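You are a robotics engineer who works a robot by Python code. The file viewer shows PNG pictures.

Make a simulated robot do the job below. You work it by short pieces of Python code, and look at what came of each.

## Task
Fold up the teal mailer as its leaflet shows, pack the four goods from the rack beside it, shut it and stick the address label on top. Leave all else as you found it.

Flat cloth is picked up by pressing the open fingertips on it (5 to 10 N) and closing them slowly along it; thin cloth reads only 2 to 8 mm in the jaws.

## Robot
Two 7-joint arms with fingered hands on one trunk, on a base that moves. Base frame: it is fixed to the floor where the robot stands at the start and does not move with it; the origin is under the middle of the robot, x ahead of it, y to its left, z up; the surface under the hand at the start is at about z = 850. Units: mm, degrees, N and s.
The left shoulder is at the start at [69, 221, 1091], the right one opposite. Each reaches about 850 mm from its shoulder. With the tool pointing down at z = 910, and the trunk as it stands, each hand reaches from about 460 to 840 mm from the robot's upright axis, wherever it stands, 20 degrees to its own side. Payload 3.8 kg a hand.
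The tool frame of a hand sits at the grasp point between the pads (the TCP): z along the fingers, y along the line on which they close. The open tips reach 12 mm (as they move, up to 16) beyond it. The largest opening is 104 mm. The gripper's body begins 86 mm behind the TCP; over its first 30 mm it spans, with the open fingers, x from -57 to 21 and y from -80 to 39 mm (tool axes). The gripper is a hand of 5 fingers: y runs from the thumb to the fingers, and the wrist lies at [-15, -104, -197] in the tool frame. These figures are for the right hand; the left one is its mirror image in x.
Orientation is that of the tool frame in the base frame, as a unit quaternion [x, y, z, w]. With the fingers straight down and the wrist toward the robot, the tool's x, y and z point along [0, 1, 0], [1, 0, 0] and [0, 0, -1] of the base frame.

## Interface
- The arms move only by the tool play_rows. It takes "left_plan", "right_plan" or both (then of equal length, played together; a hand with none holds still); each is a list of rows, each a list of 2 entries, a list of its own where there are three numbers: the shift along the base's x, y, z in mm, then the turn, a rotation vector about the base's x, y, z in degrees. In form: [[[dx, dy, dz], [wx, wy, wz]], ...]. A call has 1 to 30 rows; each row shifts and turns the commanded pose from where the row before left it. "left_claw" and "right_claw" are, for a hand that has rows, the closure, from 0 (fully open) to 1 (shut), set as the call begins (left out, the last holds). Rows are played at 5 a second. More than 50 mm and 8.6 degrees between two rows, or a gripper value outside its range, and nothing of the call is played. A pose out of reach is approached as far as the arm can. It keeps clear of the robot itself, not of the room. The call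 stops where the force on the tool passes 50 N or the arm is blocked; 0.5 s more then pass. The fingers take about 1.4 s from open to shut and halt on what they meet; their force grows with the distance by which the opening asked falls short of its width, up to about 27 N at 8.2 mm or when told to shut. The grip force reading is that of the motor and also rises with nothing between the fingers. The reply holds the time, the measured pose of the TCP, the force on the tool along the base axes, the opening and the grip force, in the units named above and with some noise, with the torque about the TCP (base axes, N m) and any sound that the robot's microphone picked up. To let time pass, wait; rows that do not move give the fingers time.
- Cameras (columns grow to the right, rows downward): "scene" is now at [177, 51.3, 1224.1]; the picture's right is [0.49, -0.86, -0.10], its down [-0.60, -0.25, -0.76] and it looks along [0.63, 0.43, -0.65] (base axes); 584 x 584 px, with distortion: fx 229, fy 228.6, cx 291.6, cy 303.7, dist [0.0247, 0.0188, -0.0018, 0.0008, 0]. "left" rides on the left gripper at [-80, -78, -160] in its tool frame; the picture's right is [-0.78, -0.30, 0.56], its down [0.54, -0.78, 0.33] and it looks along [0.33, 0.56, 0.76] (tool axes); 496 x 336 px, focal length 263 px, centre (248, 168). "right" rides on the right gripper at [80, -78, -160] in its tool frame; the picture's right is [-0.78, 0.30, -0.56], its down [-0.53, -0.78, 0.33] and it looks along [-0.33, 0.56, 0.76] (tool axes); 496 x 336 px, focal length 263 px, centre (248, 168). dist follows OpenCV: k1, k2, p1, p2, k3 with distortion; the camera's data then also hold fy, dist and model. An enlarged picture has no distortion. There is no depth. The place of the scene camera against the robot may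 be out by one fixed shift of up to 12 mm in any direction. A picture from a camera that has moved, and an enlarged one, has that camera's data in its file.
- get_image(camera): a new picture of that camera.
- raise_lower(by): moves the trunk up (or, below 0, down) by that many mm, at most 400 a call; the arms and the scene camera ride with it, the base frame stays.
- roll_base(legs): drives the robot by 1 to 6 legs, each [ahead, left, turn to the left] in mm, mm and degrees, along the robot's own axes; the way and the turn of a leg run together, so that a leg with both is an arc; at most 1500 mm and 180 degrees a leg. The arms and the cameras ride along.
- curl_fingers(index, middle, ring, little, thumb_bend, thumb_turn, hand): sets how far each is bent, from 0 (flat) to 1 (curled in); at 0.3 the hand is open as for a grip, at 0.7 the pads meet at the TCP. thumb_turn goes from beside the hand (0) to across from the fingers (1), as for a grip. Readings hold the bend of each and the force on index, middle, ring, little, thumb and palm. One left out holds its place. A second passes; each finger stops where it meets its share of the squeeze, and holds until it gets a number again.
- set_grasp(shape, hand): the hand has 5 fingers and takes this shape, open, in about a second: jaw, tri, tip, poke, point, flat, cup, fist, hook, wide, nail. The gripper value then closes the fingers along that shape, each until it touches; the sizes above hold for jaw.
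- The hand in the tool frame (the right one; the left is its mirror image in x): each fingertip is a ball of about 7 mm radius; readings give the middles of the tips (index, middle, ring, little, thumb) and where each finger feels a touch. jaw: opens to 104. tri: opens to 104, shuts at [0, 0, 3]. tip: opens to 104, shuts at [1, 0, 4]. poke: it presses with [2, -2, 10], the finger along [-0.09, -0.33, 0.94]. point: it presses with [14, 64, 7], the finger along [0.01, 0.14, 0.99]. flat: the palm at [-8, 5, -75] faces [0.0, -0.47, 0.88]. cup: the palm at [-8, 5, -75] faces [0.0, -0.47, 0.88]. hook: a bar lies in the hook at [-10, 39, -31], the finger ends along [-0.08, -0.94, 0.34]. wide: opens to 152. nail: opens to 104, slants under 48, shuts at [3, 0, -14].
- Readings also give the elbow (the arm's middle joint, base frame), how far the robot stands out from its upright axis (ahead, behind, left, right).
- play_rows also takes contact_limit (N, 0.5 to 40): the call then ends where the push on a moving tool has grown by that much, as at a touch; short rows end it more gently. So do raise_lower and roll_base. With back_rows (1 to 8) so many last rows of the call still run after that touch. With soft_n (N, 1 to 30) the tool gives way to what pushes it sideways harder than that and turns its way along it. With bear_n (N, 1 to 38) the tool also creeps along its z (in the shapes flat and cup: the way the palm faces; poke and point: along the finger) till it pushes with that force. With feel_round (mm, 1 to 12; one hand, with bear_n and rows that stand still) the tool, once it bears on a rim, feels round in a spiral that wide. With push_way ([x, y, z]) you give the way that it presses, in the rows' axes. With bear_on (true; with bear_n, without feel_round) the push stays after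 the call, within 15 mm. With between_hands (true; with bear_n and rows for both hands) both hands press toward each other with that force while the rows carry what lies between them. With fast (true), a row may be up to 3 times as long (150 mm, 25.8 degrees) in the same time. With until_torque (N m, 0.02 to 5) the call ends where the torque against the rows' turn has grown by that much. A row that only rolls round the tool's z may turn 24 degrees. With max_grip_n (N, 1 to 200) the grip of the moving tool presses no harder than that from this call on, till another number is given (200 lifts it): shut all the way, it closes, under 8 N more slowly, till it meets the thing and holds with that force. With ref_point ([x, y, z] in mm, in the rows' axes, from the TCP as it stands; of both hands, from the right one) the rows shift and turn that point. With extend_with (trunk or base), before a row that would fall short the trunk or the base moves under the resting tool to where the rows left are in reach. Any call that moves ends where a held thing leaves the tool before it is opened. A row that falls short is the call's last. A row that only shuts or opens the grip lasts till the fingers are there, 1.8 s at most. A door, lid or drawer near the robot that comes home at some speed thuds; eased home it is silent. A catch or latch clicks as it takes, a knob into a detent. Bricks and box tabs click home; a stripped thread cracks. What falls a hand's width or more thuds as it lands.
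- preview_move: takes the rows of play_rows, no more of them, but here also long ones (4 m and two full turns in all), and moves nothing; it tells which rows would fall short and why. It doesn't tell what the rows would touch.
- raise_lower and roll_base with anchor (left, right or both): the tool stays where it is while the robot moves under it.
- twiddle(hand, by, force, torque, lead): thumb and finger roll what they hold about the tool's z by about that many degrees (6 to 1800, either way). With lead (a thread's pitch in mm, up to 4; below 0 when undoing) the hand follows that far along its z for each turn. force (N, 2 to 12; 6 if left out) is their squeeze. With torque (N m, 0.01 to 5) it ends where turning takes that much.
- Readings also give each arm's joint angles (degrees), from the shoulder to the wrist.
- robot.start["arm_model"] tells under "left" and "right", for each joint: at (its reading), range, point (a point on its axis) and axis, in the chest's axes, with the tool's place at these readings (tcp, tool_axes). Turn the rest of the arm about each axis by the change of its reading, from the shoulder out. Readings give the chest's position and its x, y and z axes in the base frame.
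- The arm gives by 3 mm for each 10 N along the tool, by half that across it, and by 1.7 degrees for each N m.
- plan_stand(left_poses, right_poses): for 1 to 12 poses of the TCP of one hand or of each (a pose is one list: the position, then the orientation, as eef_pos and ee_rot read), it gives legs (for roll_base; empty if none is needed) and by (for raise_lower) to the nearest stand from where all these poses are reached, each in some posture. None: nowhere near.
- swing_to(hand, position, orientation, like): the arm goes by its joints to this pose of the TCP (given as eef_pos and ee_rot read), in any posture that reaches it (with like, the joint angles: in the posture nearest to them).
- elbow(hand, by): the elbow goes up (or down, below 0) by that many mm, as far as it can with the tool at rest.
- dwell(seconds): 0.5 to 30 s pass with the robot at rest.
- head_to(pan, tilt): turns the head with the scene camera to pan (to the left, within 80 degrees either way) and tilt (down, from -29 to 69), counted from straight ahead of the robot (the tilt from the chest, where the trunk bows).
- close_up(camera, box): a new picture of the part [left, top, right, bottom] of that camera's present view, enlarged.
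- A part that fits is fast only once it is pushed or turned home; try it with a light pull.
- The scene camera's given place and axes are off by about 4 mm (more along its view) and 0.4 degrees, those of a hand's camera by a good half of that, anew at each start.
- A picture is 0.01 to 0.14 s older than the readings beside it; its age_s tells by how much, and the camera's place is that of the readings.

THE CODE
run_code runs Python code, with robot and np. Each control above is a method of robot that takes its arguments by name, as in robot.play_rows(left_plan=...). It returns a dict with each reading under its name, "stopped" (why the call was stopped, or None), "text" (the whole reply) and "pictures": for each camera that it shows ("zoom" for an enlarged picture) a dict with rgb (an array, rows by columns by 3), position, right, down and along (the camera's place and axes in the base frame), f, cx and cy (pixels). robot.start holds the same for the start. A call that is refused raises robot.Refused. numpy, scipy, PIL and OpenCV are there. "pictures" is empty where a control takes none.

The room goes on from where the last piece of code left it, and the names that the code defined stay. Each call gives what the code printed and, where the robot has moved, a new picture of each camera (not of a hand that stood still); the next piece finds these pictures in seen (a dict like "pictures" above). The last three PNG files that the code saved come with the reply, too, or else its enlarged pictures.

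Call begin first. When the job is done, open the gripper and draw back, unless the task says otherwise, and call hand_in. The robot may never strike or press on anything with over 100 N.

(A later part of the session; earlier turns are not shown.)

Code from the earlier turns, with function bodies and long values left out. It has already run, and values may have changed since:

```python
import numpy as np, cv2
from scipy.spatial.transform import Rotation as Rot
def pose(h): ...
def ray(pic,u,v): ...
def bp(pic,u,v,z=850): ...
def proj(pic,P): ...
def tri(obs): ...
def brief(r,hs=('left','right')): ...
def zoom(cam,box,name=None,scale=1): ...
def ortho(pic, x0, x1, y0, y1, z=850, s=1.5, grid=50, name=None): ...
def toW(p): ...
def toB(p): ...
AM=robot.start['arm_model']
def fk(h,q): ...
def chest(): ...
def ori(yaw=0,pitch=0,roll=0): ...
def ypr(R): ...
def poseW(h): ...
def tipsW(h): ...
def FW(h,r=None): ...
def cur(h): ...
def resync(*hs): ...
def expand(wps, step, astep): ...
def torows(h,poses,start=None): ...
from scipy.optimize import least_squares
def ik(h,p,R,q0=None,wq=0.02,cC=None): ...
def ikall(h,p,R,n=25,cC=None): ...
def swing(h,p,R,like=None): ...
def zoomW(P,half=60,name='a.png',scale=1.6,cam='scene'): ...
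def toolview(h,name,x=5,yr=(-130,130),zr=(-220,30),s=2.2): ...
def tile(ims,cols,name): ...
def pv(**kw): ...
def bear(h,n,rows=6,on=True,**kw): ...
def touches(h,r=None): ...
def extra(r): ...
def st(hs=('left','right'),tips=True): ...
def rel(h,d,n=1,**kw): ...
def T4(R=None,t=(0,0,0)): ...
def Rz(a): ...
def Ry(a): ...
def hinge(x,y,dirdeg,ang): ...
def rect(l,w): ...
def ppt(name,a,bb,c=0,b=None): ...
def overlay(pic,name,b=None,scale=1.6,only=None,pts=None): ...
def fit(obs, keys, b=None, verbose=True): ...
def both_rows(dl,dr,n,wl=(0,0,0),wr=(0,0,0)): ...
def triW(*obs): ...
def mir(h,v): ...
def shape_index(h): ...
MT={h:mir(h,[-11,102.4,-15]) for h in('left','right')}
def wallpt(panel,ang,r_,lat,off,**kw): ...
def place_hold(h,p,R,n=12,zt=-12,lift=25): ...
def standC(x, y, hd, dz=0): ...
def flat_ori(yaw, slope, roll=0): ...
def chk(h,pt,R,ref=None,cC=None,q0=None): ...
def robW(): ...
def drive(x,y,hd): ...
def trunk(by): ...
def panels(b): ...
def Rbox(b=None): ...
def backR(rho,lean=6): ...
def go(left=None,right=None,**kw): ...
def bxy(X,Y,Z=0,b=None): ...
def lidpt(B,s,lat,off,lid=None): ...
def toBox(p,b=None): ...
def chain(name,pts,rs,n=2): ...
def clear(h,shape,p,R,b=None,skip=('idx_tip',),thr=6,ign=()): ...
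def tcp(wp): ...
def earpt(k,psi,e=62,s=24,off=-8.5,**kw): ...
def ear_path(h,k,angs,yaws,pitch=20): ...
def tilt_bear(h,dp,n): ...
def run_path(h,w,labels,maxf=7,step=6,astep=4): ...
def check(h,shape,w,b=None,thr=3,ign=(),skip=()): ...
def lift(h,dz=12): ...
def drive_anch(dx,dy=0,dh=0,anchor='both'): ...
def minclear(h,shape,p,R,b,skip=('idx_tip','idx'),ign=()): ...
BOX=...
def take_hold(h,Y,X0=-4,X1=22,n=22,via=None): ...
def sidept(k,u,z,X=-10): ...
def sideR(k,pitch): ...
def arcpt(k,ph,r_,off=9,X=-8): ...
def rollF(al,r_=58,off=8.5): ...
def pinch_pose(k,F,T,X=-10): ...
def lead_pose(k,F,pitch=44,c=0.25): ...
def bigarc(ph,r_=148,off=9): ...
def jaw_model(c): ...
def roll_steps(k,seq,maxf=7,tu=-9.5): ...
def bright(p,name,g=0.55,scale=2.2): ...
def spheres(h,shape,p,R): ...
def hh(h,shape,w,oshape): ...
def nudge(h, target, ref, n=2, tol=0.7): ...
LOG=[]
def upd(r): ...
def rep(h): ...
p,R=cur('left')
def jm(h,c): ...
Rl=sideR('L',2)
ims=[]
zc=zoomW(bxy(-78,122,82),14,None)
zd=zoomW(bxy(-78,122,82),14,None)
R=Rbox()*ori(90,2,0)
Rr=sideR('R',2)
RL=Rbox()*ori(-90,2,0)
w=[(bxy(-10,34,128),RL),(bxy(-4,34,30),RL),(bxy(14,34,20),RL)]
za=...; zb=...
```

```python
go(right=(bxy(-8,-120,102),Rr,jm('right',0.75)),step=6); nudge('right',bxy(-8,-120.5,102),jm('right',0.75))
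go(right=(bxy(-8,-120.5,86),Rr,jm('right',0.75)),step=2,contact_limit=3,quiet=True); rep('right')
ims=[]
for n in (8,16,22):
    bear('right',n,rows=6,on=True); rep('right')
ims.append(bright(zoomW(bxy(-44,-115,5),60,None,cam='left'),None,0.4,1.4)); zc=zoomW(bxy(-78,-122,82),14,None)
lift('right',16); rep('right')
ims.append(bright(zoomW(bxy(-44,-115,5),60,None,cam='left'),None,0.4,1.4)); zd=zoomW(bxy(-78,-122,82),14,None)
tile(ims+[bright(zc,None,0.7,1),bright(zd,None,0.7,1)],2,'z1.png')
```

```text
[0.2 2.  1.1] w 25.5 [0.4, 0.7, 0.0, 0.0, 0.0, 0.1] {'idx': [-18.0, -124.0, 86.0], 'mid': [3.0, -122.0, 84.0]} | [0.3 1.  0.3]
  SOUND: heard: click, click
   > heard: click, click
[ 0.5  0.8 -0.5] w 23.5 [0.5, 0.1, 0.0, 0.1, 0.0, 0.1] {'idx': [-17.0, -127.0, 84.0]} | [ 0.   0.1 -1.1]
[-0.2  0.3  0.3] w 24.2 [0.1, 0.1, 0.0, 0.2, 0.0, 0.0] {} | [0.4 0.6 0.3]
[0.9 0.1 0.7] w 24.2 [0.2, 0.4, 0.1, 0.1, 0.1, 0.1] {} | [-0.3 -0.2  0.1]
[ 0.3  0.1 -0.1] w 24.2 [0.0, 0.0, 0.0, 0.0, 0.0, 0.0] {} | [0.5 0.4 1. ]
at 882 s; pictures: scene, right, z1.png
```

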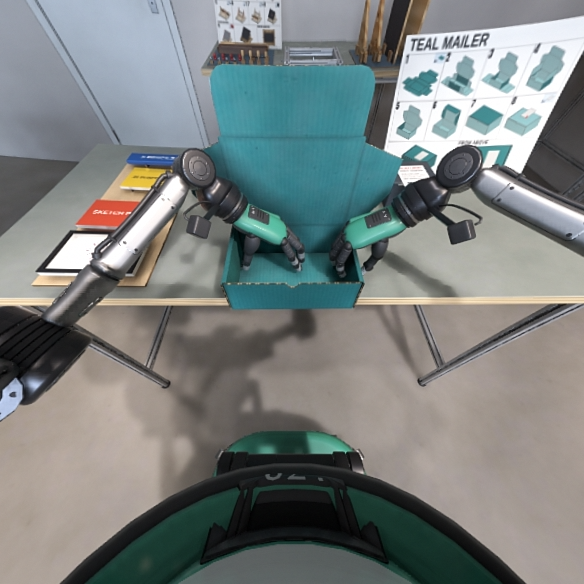

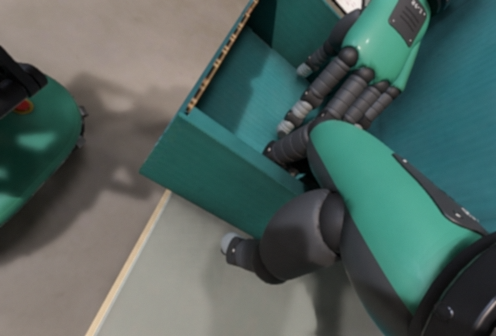

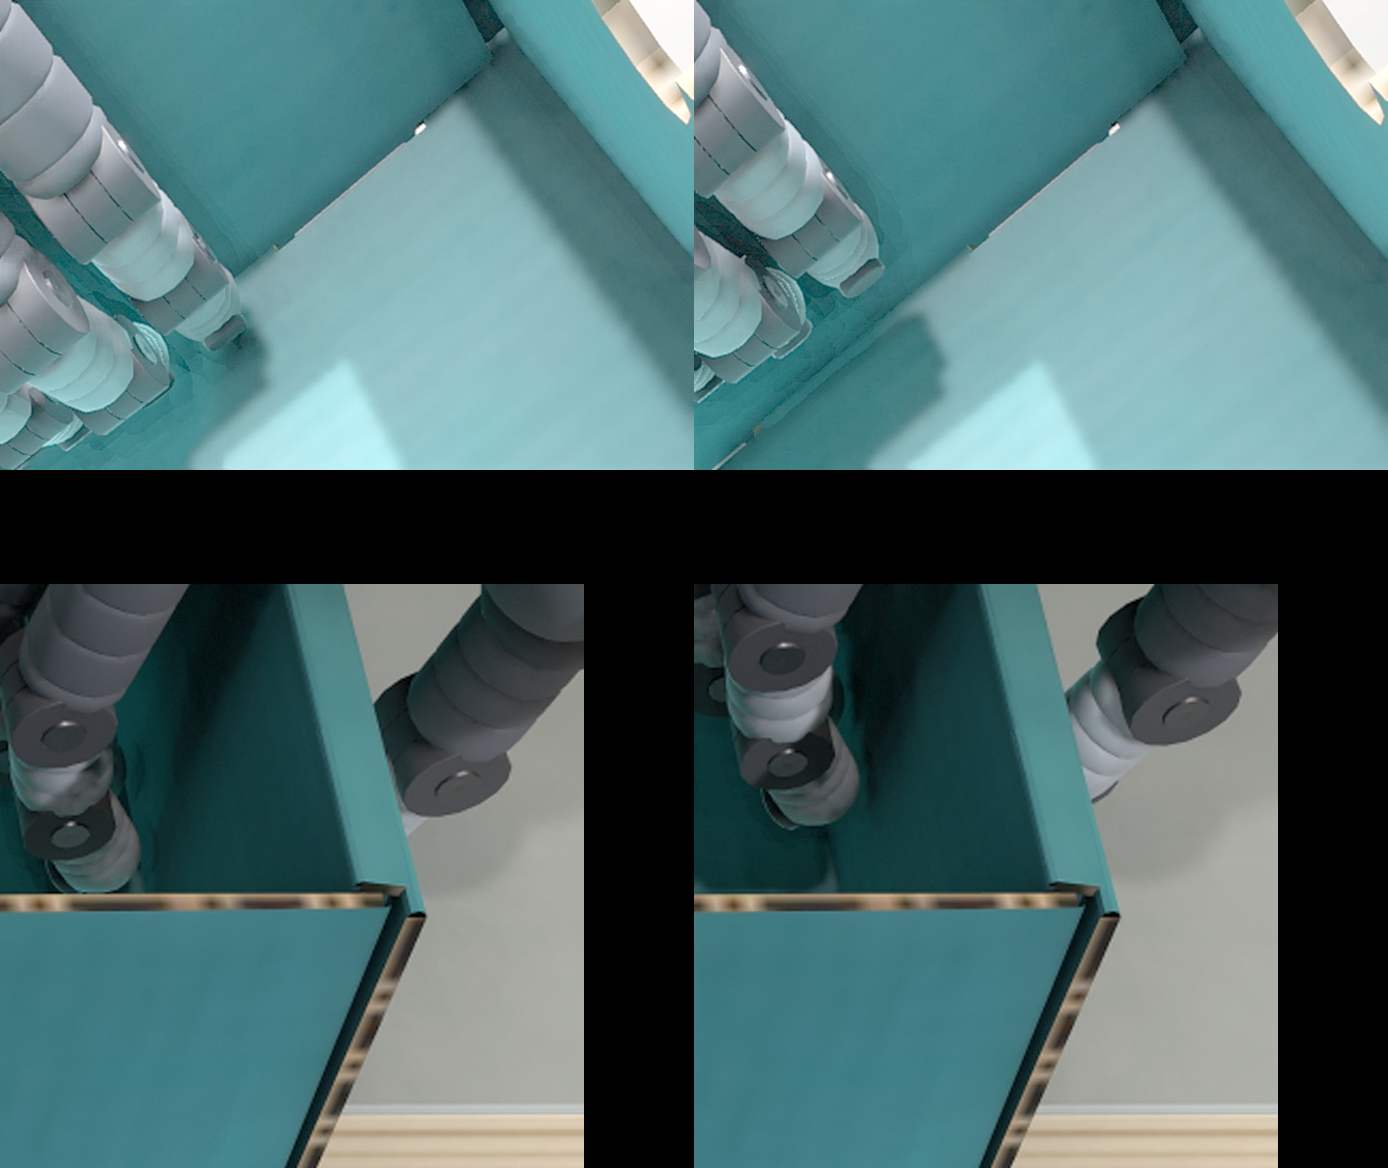

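```python
st(('right',))
resync('right'); p,R=poseW('right')
go(right=(p+[0,2,0],R),right_claw=0.62,hold=3)
go(right=(np.array([p[0],p[1]+2,118]),R),step=10)
z1=zoomW([-120,0,50],95,'z1.png',1.6)
```

```text
t 882.4 
  right p [-134.6 -133.1   30.1] ypr [90.1  2.   0.2] F [ 0.3  0.1 -0.1] w 24.2 ff [0.0, 0.0, 0.0, 0.0, 0.0, 0.0] q [66, 52, -60, 99, 102, -71, -53]
     idx [-140.1 -113.4   26.8] mid [-124.3 -112.8   26.7] ring [-107.1 -113.5   29.7] lit [ -91.1 -110.5   43. ] thumb [-134.9 -154.1   26.7] touch {}
at 885 s; pictures: scene, right, z1.png
```

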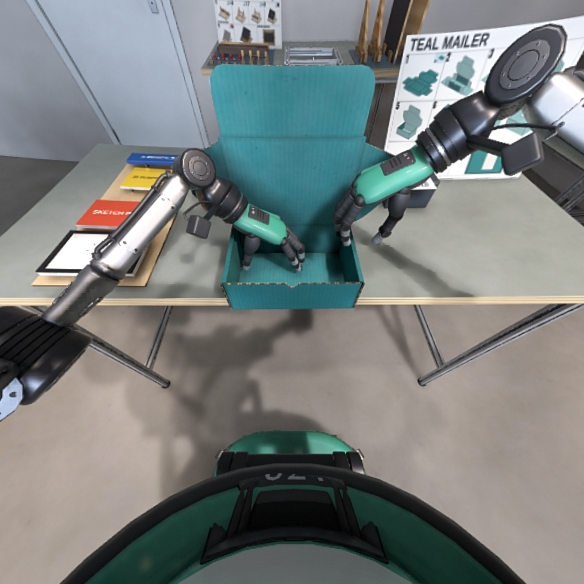

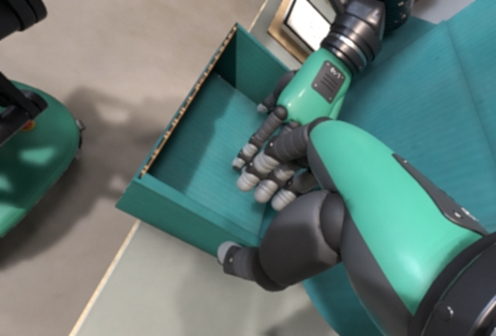

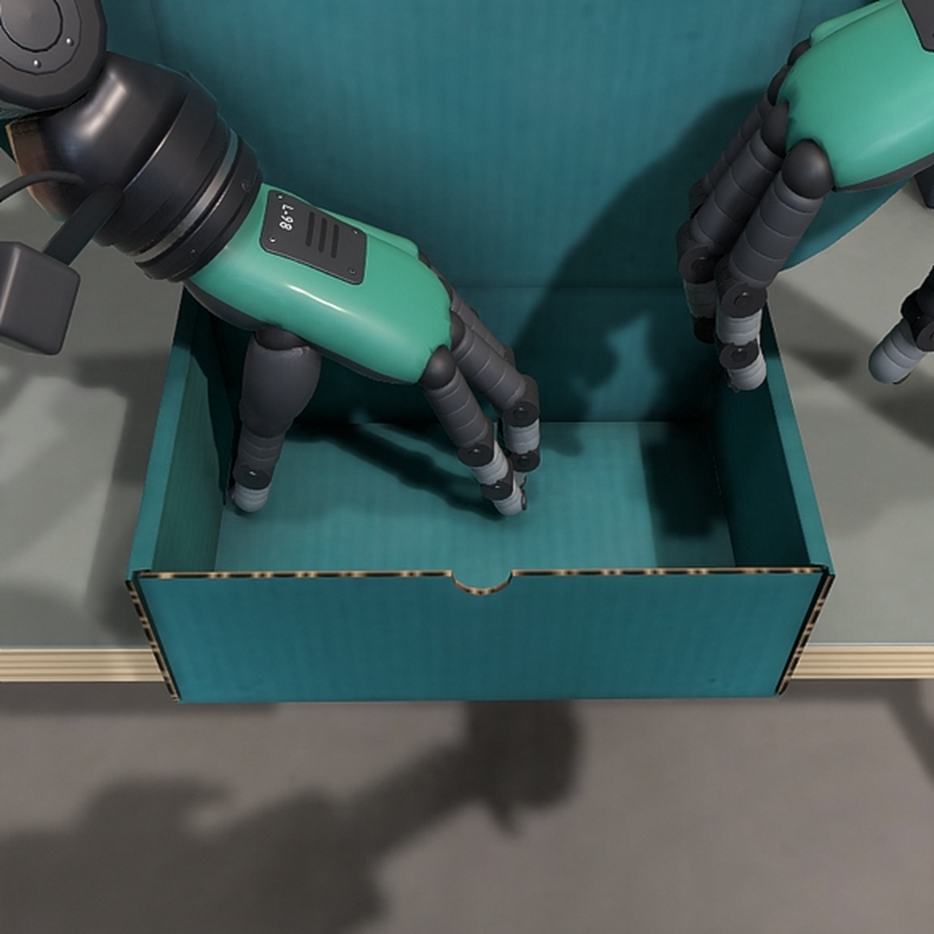

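```python
b=fit([(z1,1.6,[('F',80.5,124,0,822,570),('F',80.5,-124,0,138,575),('F',0,124,-1.5,776,694),('F',0,-124,-1.5,182,700),('F',69,0,0,482,591)])],['x','y','th'])
BOX.update(x=b['x'],y=b['y']+2,th=b['th'],B=90)
resync('left'); p,R=poseW('left'); go(left=(np.array([p[0],p[1],5]),R),step=2,contact_limit=3,quiet=True); bear('left',15,rows=5)
Rr=sideR('R',2)
go(right=(bxy(-8,-122.5,102),Rr,jm('right',0.75)),right_claw=0.75,step=6,hold=2); nudge('right',bxy(-8,-122.5,102),jm('right',0.75))
go(right=(bxy(-8,-122.5,86),Rr,jm('right',0.75)),step=2,contact_limit=3,quiet=True); rep('right')
for n in (7,14):
    bear('right',n,rows=4,on=True); rep('right')
    if FW('right')[2]<n*0.6: break
ims=[bright(zoomW(bxy(0,-115,5),100,None,cam='left'),None,0.4,1.4)]; 
lift('right',16); rep('right')
ims.append(bright(zoomW(bxy(0,-115,5),100,None,cam='left'),None,0.4,1.4))
tile(ims,2,'z1.png')
```

```text
{'x': -125.7, 'y': -4.0, 'th': 0.4} res px [-0. -2.  1. -1. -1.  2.  2.  2. -1.  0.]
[-0.8 -0.1 -0.3] w 24.7 [0.0, 0.1, 0.0, 0.0, 0.1, 0.0] {} | [-0.5  1.8 15.4]
[2.3 2.  8.4] w 25.6 [0.1, 7.5, 0.1, 0.1, 0.0, 0.0] {'mid': [-4.0, -125.0, 86.0]} | [-0.1  2.3 15.5]
[ 1.   0.2 13.1] w 25.3 [0.8, 12.6, 0.1, 0.1, 0.1, 0.0] {'idx': [-16.0, -121.0, 86.0], 'mid': [-2.0, -124.0, 84.0]} | [ 0.5  3.1 15.2]
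[ 0.6 -0.5  0.1] w 25.4 [0.1, 0.0, 0.0, 0.1, 0.0, 0.0] {} | [-0.3  2.2 15.7]
at 899 s; pictures: scene, right, left, z1.png
```

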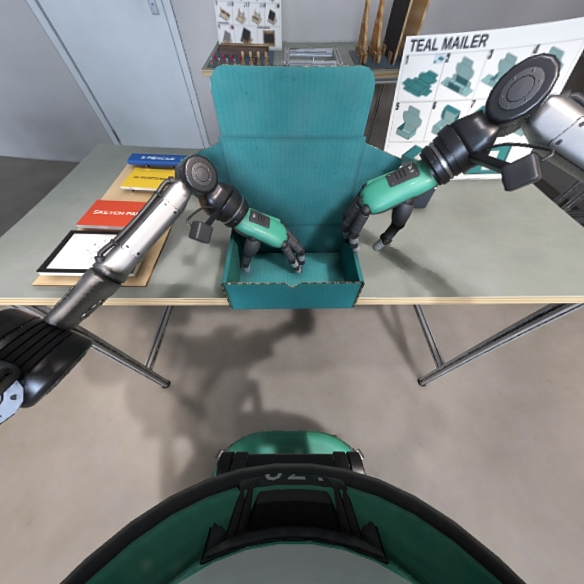

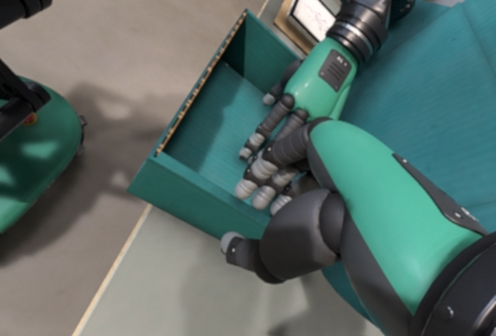

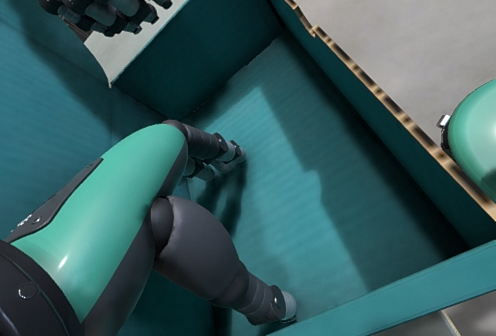

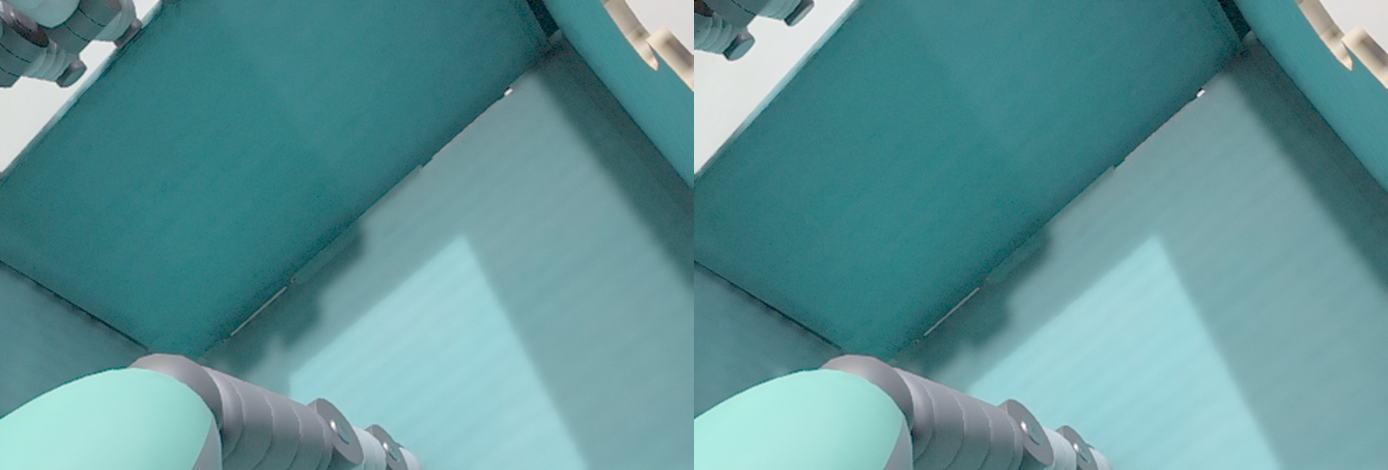

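```python
lift('left',12)
RL=Rbox()*ori(-90,2,0)
go(left=[(bxy(-4,34,30),RL),(bxy(-12,34,130),RL)],step=15)
wl=[(np.array([-200,120,170]),ori(-70,10)),(np.array([-230,230,230]),ori(-45,20))]
wr=[(np.array([-170,-190,140]),ori(80,8)),(np.array([-200,-260,150]),ori(70,12))]
print(check('left','jaw',wl)); 
if pv(left=wl,right=wr): go(left=wl,right=wr,step=20)
r=upd(robot.head_to(pan=38,tilt=36))
print(r['stands out'],r['trunk travel left (down, up)'])
za=zoomW([-73,425,25],45,'z1.png',1.6); zb=zoomW([170,430,25],50,'z2.png',1.6)
```

```text
CHK 21 {}
{}
PV 7 rows: every row is in reach
[476.0, 322.0, 524.0, 579.0] [-221.0, 235.0]
at 909 s; pictures: scene, right, left, z1.png, z2.png
```

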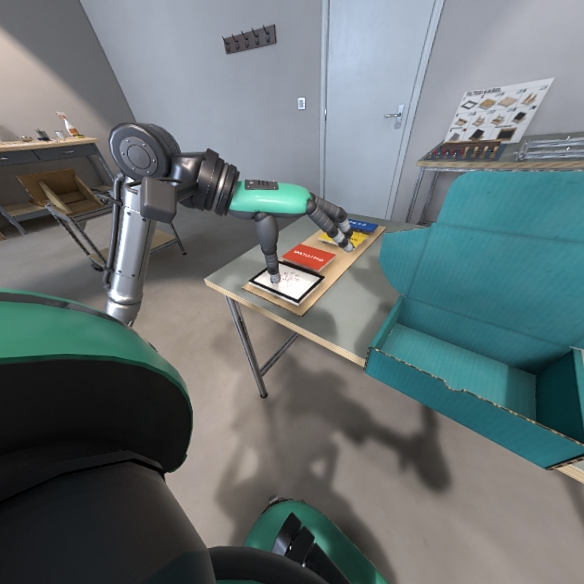

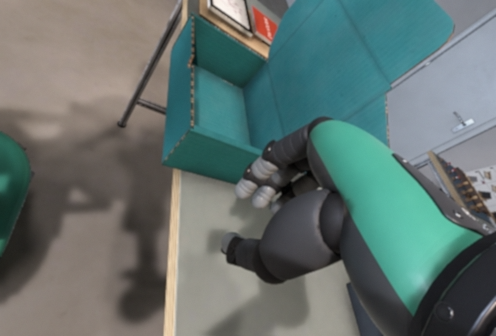

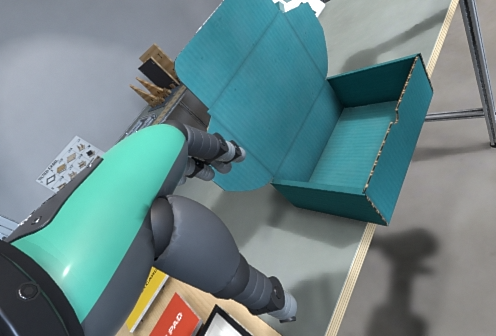

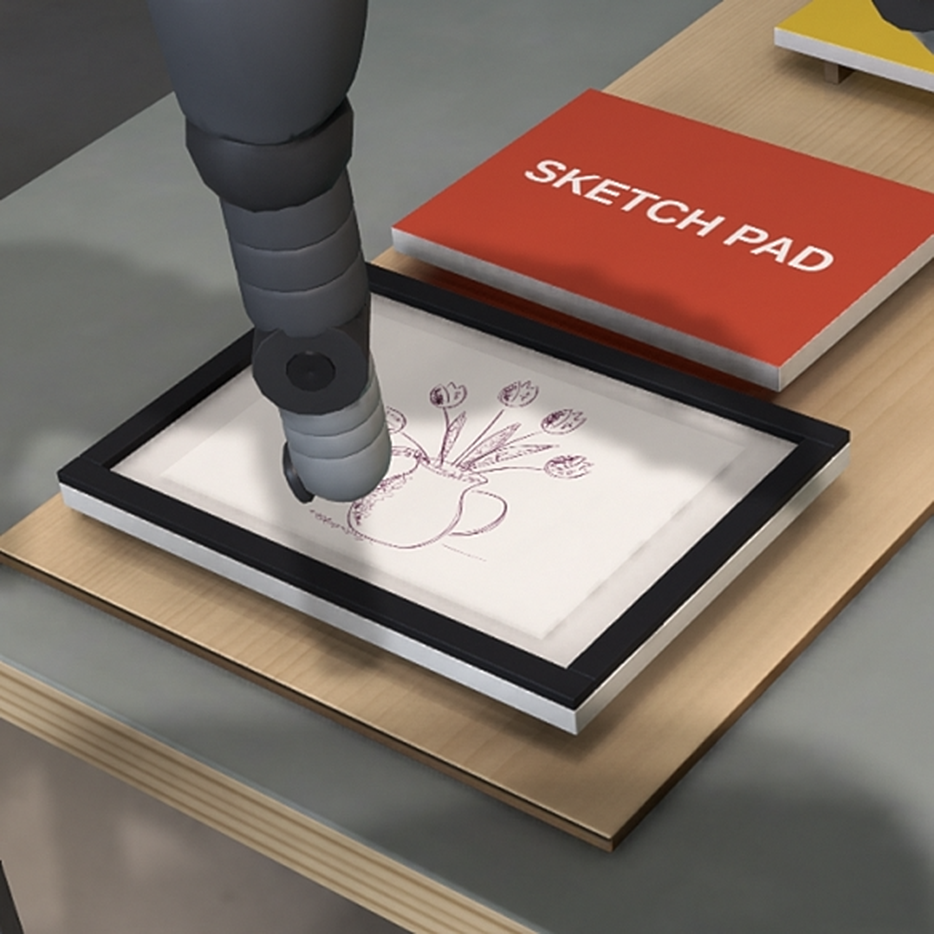

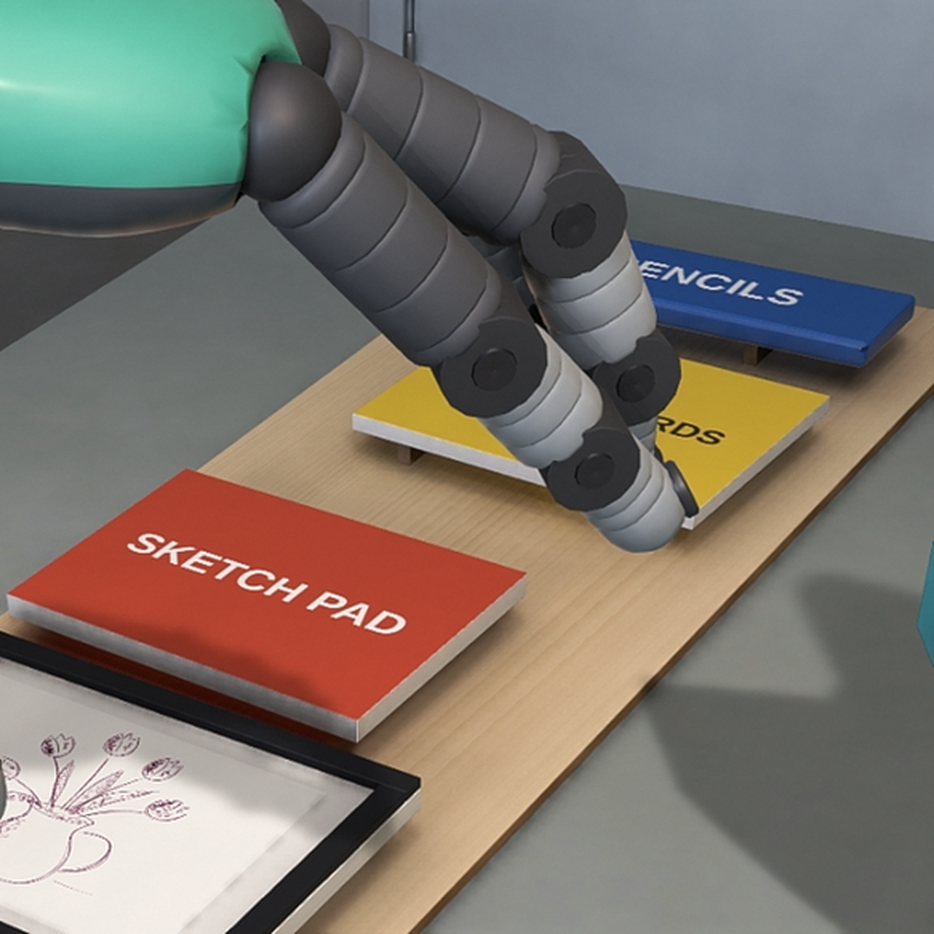

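```python
upd(robot.head_to(pan=0,tilt=48))
def jmid(h,c): return np.array(mir(h,(-11,59-52*c,4)),float)
Rl=ori(-50,15); Rr=ori(50,15)
xw=BOX['x']-83.5-9
wl=[(np.array([xw-25,130,110]),Rl,jmid('left',0.8)),(np.array([xw-8,BOX['y']+95,28]),Rl,jmid('left',0.8))]
wr=[(np.array([xw-25,-140,110]),Rr,jmid('right',0.8)),(np.array([xw-8,BOX['y']-95,28]),Rr,jmid('right',0.8))]
J8=jaw_model(0.8)
print(check('left',J8,wl,thr=5),check('right',J8,wr,thr=5))
wl2=[(np.array([xw+38,BOX['y']+95,28]),Rl,jmid('left',0.8))]; wr2=[(np.array([xw+38,BOX['y']-95,28]),Rr,jmid('right',0.8))]
pv(left=wl+wl2,right=wr+wr2)
for h,w_ in(('left',wl),('right',wr)):
    p,R=tcp(w_[1]); print(clear(h,J8,p,R,skip=(),thr=15))
```

```text
CHK 22 {'ring-L': (3.0, 17), 'lit_tip-F': (-7.0, 20), 'lit_tip-FL': (-7.0, 20), 'lit-L': (-7.0, 19), 'lit-L1': (-7.0, 20), 'ring-L2': (5.0, 18), 'lit-F': (-5.0, 19), 'lit-FL': (-6.0, 19), 'lit-L2': (-8.0, 21), 'lit_tip-L': (-7.0, 20), 'ring-F': (-9.0, 21)}
CHK 19 {'ring-R': (5.0, 14), 'ring-F': (-7.0, 18), 'lit_tip-FR': (3.0, 15), 'lit-R': (-7.0, 16), 'lit-R1': (-6.0, 17), 'lit-F': (-7.0, 17), 'lit-FR': (-6.0, 17), 'lit-R2': (-8.0, 18), 'lit_tip-R': (-6.0, 17)}
{'ring-L': (3.0, 17), 'lit_tip-F': (-7.0, 20), 'lit_tip-FL': (-7.0, 20), 'lit-L': (-7.0, 19), 'lit-L1': (-7.0, 20), 'ring-L2': (5.0, 18), 'lit-F': (-5.0, 19), 'lit-FL': (-6.0, 19), 'lit-L2': (-8.0, 21), 'lit_tip-L': (-7.0, 20), 'ring-F': (-9.0, 21)} {'ring-R': (5.0, 14), 'ring-F': (-7.0, 18), 'lit_tip-FR': (3.0, 15), 'lit-R': (-7.0, 16), 'lit-R1': (-6.0, 17), 'lit-F': (-7.0, 17), 'lit-FR': (-6.0, 17), 'lit-R2': (-8.0, 18), 'lit_tip-R': (-6.0, 17)}
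PV 7 rows: left hand would fall short: row 2, 3, 4, 5 (row 2: joint 4 at its end (1 is at the shoulder); short by 29.0 mm and 1.0 degrees; another posture of the arm reaches the last pose; with extend_with the robot looks for a place from which the rows are in reach) | right hand would fall short: row 4 (row 4: joint 4 at its end (1 is at the shoulder); short by 31.0 mm and 5.0 degrees; another posture of the arm reaches the last pose; with extend_with the robot looks for a place from which the rows are in reach)
['ring-F:-9', 'lit-FL:-3', 'lit-L:-3', 'lit-L1:-7', 'lit-L2:-8']
['ring-F:-7', 'lit-FR:-2', 'lit-R:-2', 'lit-R1:-6', 'lit-R2:-8']
at 911 s; pictures: scene
```

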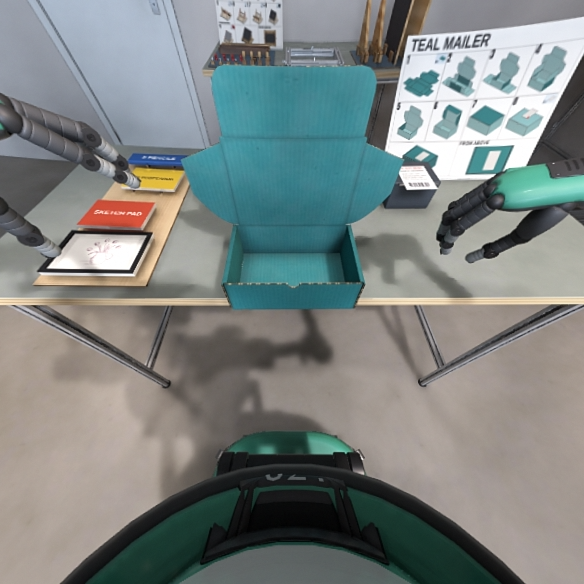

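```python
def pray(h,phi=25,lam=47,tw=0):
    sg=-1 if h=='left' else 1
    l=np.radians(lam); f=np.radians(phi)
    dt=np.array([0,np.cos(l),np.sin(l)]); nt=np.array([0,-np.sin(l),np.cos(l)]); xt=np.array([1.,0,0])
    dw=np.array([np.sin(f),0,-np.cos(f)]); nw=np.array([0,sg,0.]); xw=np.cross(dw,nw)
    R=Rot.from_matrix(np.c_[xw,dw,nw]@np.c_[xt,dt,nt].T)
    return Rot.from_euler('z',tw*sg,degrees=True)*R
for phi in (20,28,35):
    R=pray('left',phi); C,rr,nm=spheres('left','flat',-R.apply(MT['left']),R)
    print(phi,{n:c.round().tolist() for n,c in zip(nm,C) if n.endswith('tip') or n in('wrist','cam')})
for phi in (25,35,45):
  for (x,dz) in [(-700,85),(-640,65),(-580,45),(-640,160),(-560,160)]:
    cC=standC(x,0,0,dz); out=[]
    for q0 in ([60,35,-50,90,60,-60,0],[30,20,-20,90,0,0,60],[40,40,-60,90,-30,0,-60]):
        p=np.array([-65,101,12.])-pray('left',phi).apply(MT['left'])
        q,e,pts=ik('left',p,pray('left',phi),q0,cC=cC); out.append((round(e),np.round(q).astype(int).tolist(),pts[3].round().tolist()))
    out.sort(key=lambda t:t[0]); print(phi,x,dz,out[0],out[1][:2])
print(AM['left']['range'])
```

```text
20 {'wrist': [-97.0, -27.0, 256.0], 'cam': [-30.0, -33.0, 233.0], 'idx_tip': [16.0, -4.0, 18.0], 'mid_tip': [0.0, 0.0, 0.0], 'ring_tip': [-25.0, 4.0, 1.0], 'lit_tip': [-53.0, -5.0, 16.0], 'th_tip': [29.0, -11.0, 69.0]}
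28 {'wrist': [-132.0, -27.0, 240.0], 'cam': [-63.0, -33.0, 226.0], 'idx_tip': [14.0, -4.0, 20.0], 'mid_tip': [0.0, 0.0, 0.0], 'ring_tip': [-25.0, 4.0, -2.0], 'lit_tip': [-55.0, -5.0, 9.0], 'th_tip': [20.0, -11.0, 72.0]}
35 {'wrist': [-160.0, -27.0, 222.0], 'cam': [-90.0, -33.0, 217.0], 'idx_tip': [11.0, -4.0, 21.0], 'mid_tip': [0.0, 0.0, 0.0], 'ring_tip': [-24.0, 4.0, -5.0], 'lit_tip': [-55.0, -5.0, 2.0], 'th_tip': [11.0, -11.0, 74.0]}
25 -700 85 (0, [49, 7, -33, 84, 21, -93, 122], [-440.0, 241.0, 135.0]) (0, [41, -14, -11, 84, -5, -95, 103])
25 -640 65 (0, [41, 5, -28, 102, 14, -104, 122], [-410.0, 232.0, 79.0]) (0, [32, -18, -12, 102, -12, -104, 99])
25 -580 45 (0, [39, 10, -33, 118, 18, -112, 130], [-359.0, 258.0, 49.0]) (0, [39, 10, -33, 118, 18, -112, 130])
25 -640 160 (0, [32, 7, -32, 88, 14, -86, 122], [-453.0, 243.0, 171.0]) (0, [24, -13, -12, 88, -7, -87, 102])
25 -560 160 (0, [16, 6, -29, 107, 6, -93, 120], [-442.0, 238.0, 134.0]) (0, [8, -15, -15, 107, -13, -92, 99])
35 -700 85 (0, [38, 4, -28, 94, 8, -86, 118], [-481.0, 229.0, 96.0]) (0, [31, -15, -12, 94, -10, -86, 100])
35 -640 65 (0, [30, 2, -27, 111, 2, -96, 117], [-456.0, 219.0, 49.0]) (0, [22, -19, -14, 111, -16, -93, 96])
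35 -580 45 (0, [23, 0, -28, 125, -5, -104, 115], [-429.0, 205.0, 11.0]) (0, [14, -20, -21, 125, -21, -100, 95])
35 -640 160 (0, [20, 3, -27, 96, 1, -78, 117], [-503.0, 225.0, 141.0]) (0, [14, -14, -13, 96, -12, -76, 100])
35 -560 160 (0, [5, 2, -26, 113, -7, -82, 114], [-499.0, 216.0, 119.0]) (0, [-2, -15, -17, 113, -17, -78, 98])
45 -700 85 (0, [27, 0, -24, 101, -5, -76, 113], [-531.0, 207.0, 66.0]) (0, [21, -16, -13, 101, -15, -74, 97])
45 -640 65 (0, [18, -2, -25, 117, -10, -84, 111], [-511.0, 199.0, 28.0]) (0, [12, -19, -17, 117, -19, -80, 95])
45 -580 45 (0, [11, -2, -29, 131, -15, -90, 110], [-489.0, 195.0, -2.0]) (0, [2, -20, -24, 131, -25, -84, 93])
45 -640 160 (0, [8, -5, -21, 101, -11, -65, 108], [-561.0, 186.0, 124.0]) (0, [5, -16, -13, 101, -16, -62, 97])
45 -560 160 (0, [-9, -9, -21, 116, -18, -64, 103], [-568.0, 165.0, 121.0]) (0, [-12, -17, -18, 116, -20, -62, 96])
[[-66.0, 170.0], [-23.0, 147.0], [-147.0, 147.0], [2.0, 144.0], [-164.0, 164.0], [-115.0, 115.0], [-172.0, 172.0]]
at 911 s; pictures: none, as the robot has not moved
```

```python
VIEW1=(za,zb)
drive(-720,0,0); trunk(60)
wl=[(np.array([-330,330,190]),ori(-40,15))]; wr=[(np.array([-330,-300,170]),ori(45,15))]
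if pv(left=wl,right=wr): go(left=wl,right=wr,step=20)
drive(-680,425,0)
r=upd(robot.head_to(pan=0,tilt=38))
zf=zoomW([-73,425,25],52,'z1.png',1.6); zg=zoomW([200,430,25],45,'z2.png',1.6)
```

```text
robot [-719.     6.8    0.1]
chest [-723.7    4.1  357.7]
PV 4 rows: every row is in reach
robot [-672.   428.6   -0.1]
at 920 s; pictures: scene, right, left, z1.png, z2.png
```

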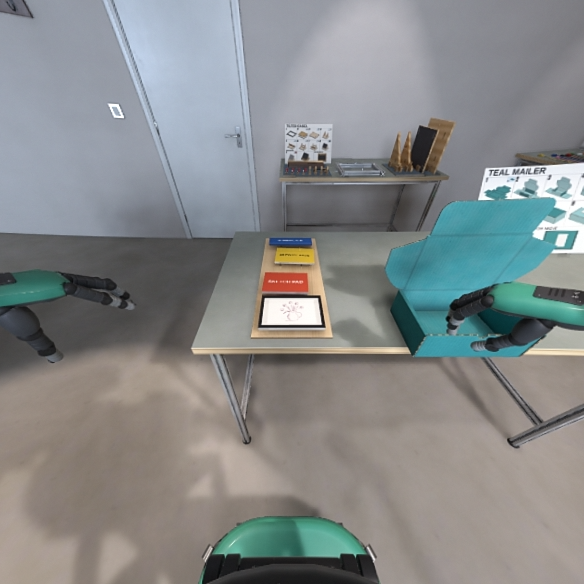

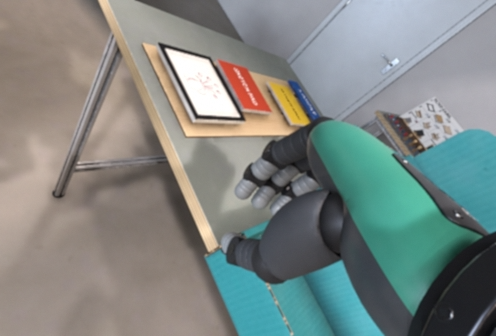

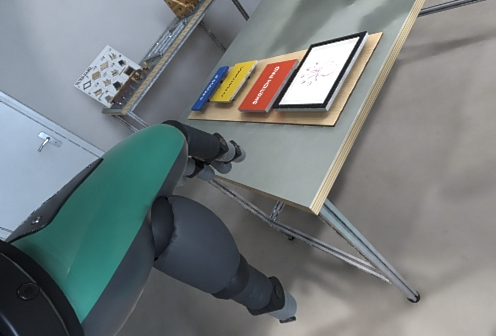

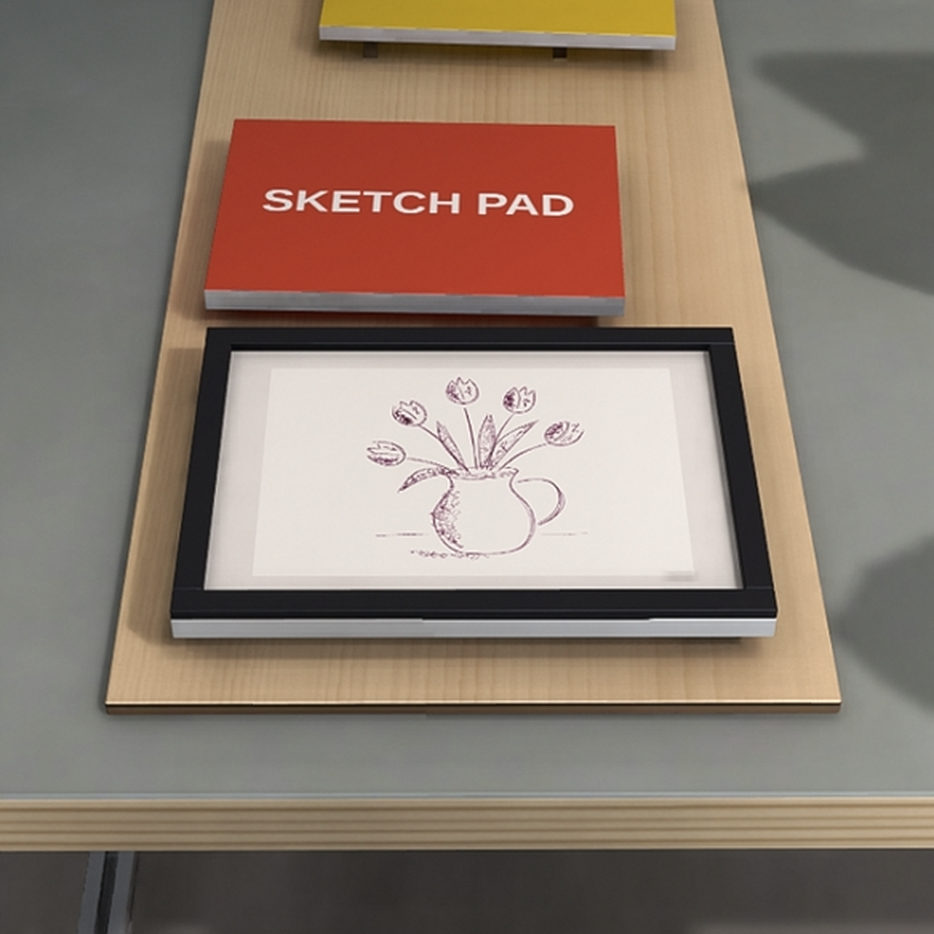

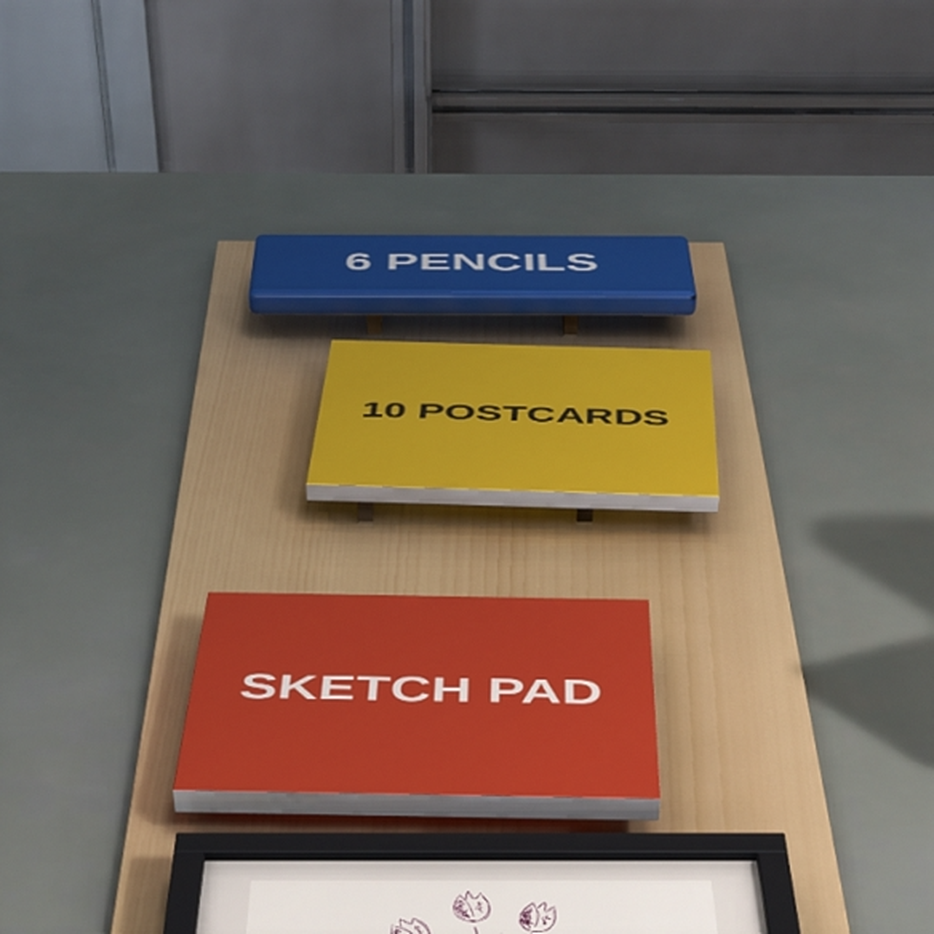

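```python
zl=zoomW([0,425,25],95,None,cam='left'); bright(zl,'z1.png',0.75,2.4)
zr=zoomW([0,425,25],95,None,cam='right'); bright(zr,'z2.png',0.85,2.4)
```

```text
at 920 s; pictures: z1.png, z2.png
```

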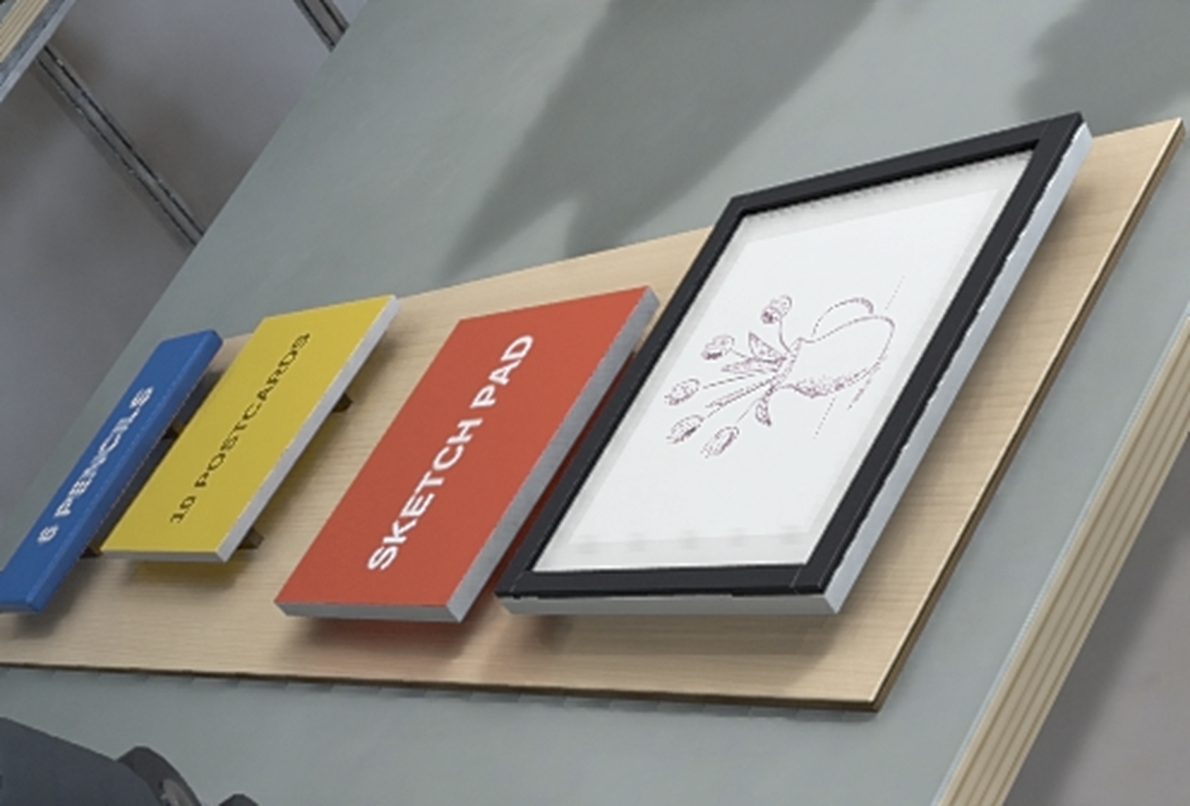

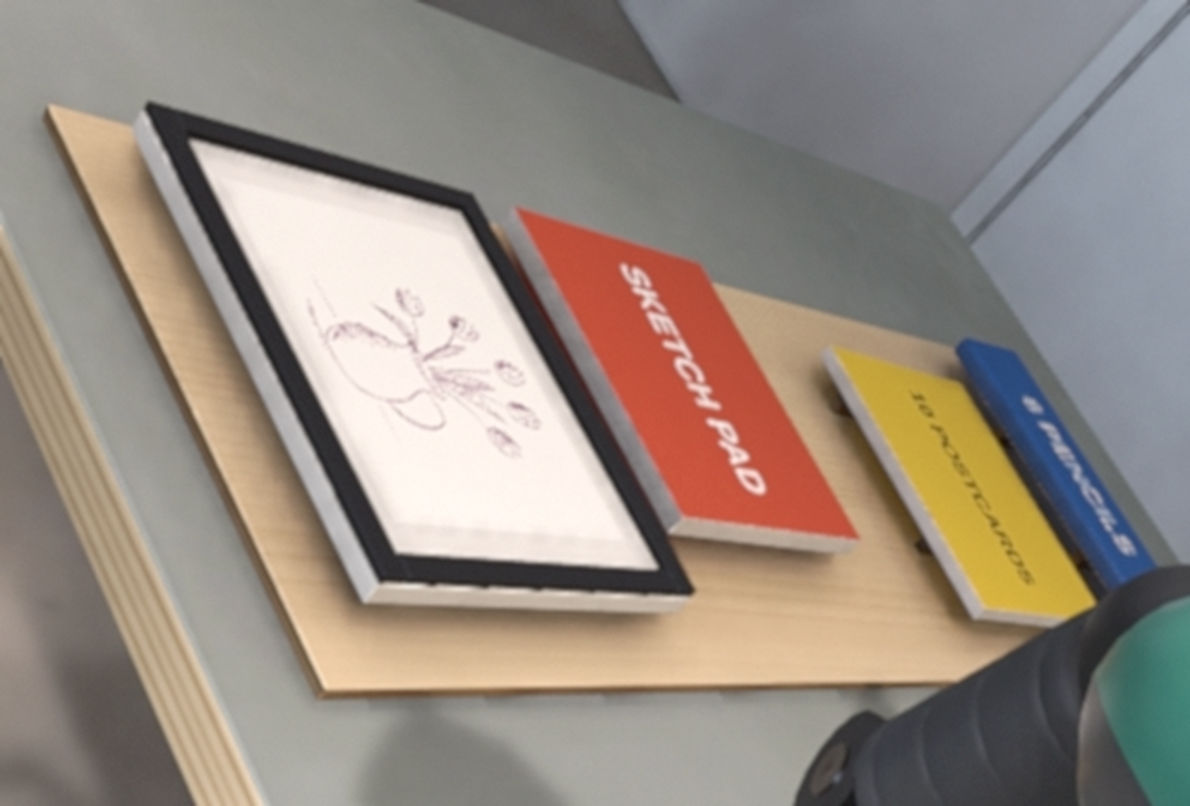

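```python
def corner(g,n):
    sx=-1 if n[0]=='F' else 1; sy=1 if n[1]=='L' else -1
    return np.array([g[0],g[1],g[6] if n[2]=='t' else g[5]])+Rot.from_euler('z',g[2],degrees=True).apply([sx*g[3]/2,sy*g[4]/2,0])
def fitcub(obs,g0,fix=()):
    g0=np.array(g0,float); free=[i for i in range(7) if i not in fix]
    def f(x):
        g=g0.copy(); g[free]=x; out=[]
        for pic,s,D in obs:
            for n,uv in D.items(): out+=list(proj(pic,toB(corner(g,n)))[0]*s-uv)
        return np.array(out)
    s=least_squares(f,g0[free]); g=g0.copy(); g[free]=s.x
    print('cx,cy,th,w,l,z0,z1',g.round(1),'rms',np.sqrt(np.mean(s.fun**2)).round(1)); return g
G={}
of=[(zf,1.6,dict(FLt=(170,609),FRt=(777,607),BLt=(206,327),BRt=(734,327),FLb=(172,637),FRb=(775,636))),
 (zl,2.4,dict(FLt=(826,587),FLb=(836,614),BLt=(495,591),BLb=(512,614),FRt=(1080,112),FRb=(1093,140),BRt=(732,197))),
 (zr,2.4,dict(FRt=(383,577),FRb=(364,603),BRt=(693,588),BRb=(676,612),FLt=(149,101),FLb=(135,126),BLt=(472,192)))]
G['frame']=fitcub(of,[-73,426,0,132,186,20,33]); fitcub(of[1:],[-73,426,0,132,186,20,33])
op=[(zg,1.6,dict(FLt=(173,790),FRt=(660,798),BLt=(208,592),BRt=(649,600),FLb=(174,811),FRb=(659,820))),
 (zl,2.4,dict(FLt=(447,604),FLb=(459,622),BLt=(275,602),BLb=(288,617),FRt=(648,286),BRt=(459,321))),
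 (zr,2.4,dict(FRt=(683,516),FRb=(667,535),BRt=(858,539),BRb=(845,554),FLt=(514,208),BLt=(701,265)))]
G['pad']=fitcub(op,[58,441,0,104,146,20,33]); fitcub(op[1:],[58,441,0,104,146,20,33])
oc=[(zg,1.6,dict(FLt=(307,485),FRt=(719,495),BLt=(331,340),BRt=(710,350),FLb=(307,500),FRb=(718,512))),
 (zl,2.4,dict(FLt=(217,551),FLb=(226,563),BLt=(101,549),FRt=(391,295),BRt=(264,317))),
 (zr,2.4,dict(FRt=(985,610),FRb=(974,620),FLt=(833,346),BLt=(958,380)))]
G['pc']=fitcub(oc,[234,410,0,104,146,20,30])
ot=[(zg,1.6,dict(FLt=(250,291),FRt=(696,292),BLt=(256,235),BRt=(690,236),FLb=(250,313),FRb=(694,314))),
 (zl,2.4,dict(FLt=(30,597),FLb=(40,613),FRt=(214,329),BRt=(167,340))),(zr,2.4,dict(FLt=(966,338),BLt=(1012,350)))]
G['pen']=fitcub(ot,[348,427,0,56,178,20,33])
print('board corners',triW((zf,1.6,107,704),(zl,2.4,873,703),(zr,2.4,48,105)),triW((zf,1.6,840,703),(zl,2.4,1180,119),(zr,2.4,326,691)))
```

```text
cx,cy,th,w,l,z0,z1 [-78.2 424.7   0.5 129.1 179.8  20.7  31.9] rms 3.8
cx,cy,th,w,l,z0,z1 [-78.7 424.6   0.6 129.6 179.8  20.5  31.2] rms 2.6
cx,cy,th,w,l,z0,z1 [ 61.  443.7  -1.2 103.8 147.2  20.5  29.4] rms 2.1
cx,cy,th,w,l,z0,z1 [ 60.5 443.6  -1.  104.4 146.9  19.9  29. ] rms 1.2
cx,cy,th,w,l,z0,z1 [233.7 411.5  -2.3 102.7 147.4  20.7  28.1] rms 1.7
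cx,cy,th,w,l,z0,z1 [343.  428.   -0.3  47.5 177.1  23.1  32.6] rms 1.6
board corners (array([-158. ,  533.9,    7.1]), array([2.3, 1.9, 0.5])) (array([-156.1,  314.3,    6.5]), array([1.3, 1.1, 0.4]))
at 920 s; pictures: none, as the robot has not moved
```

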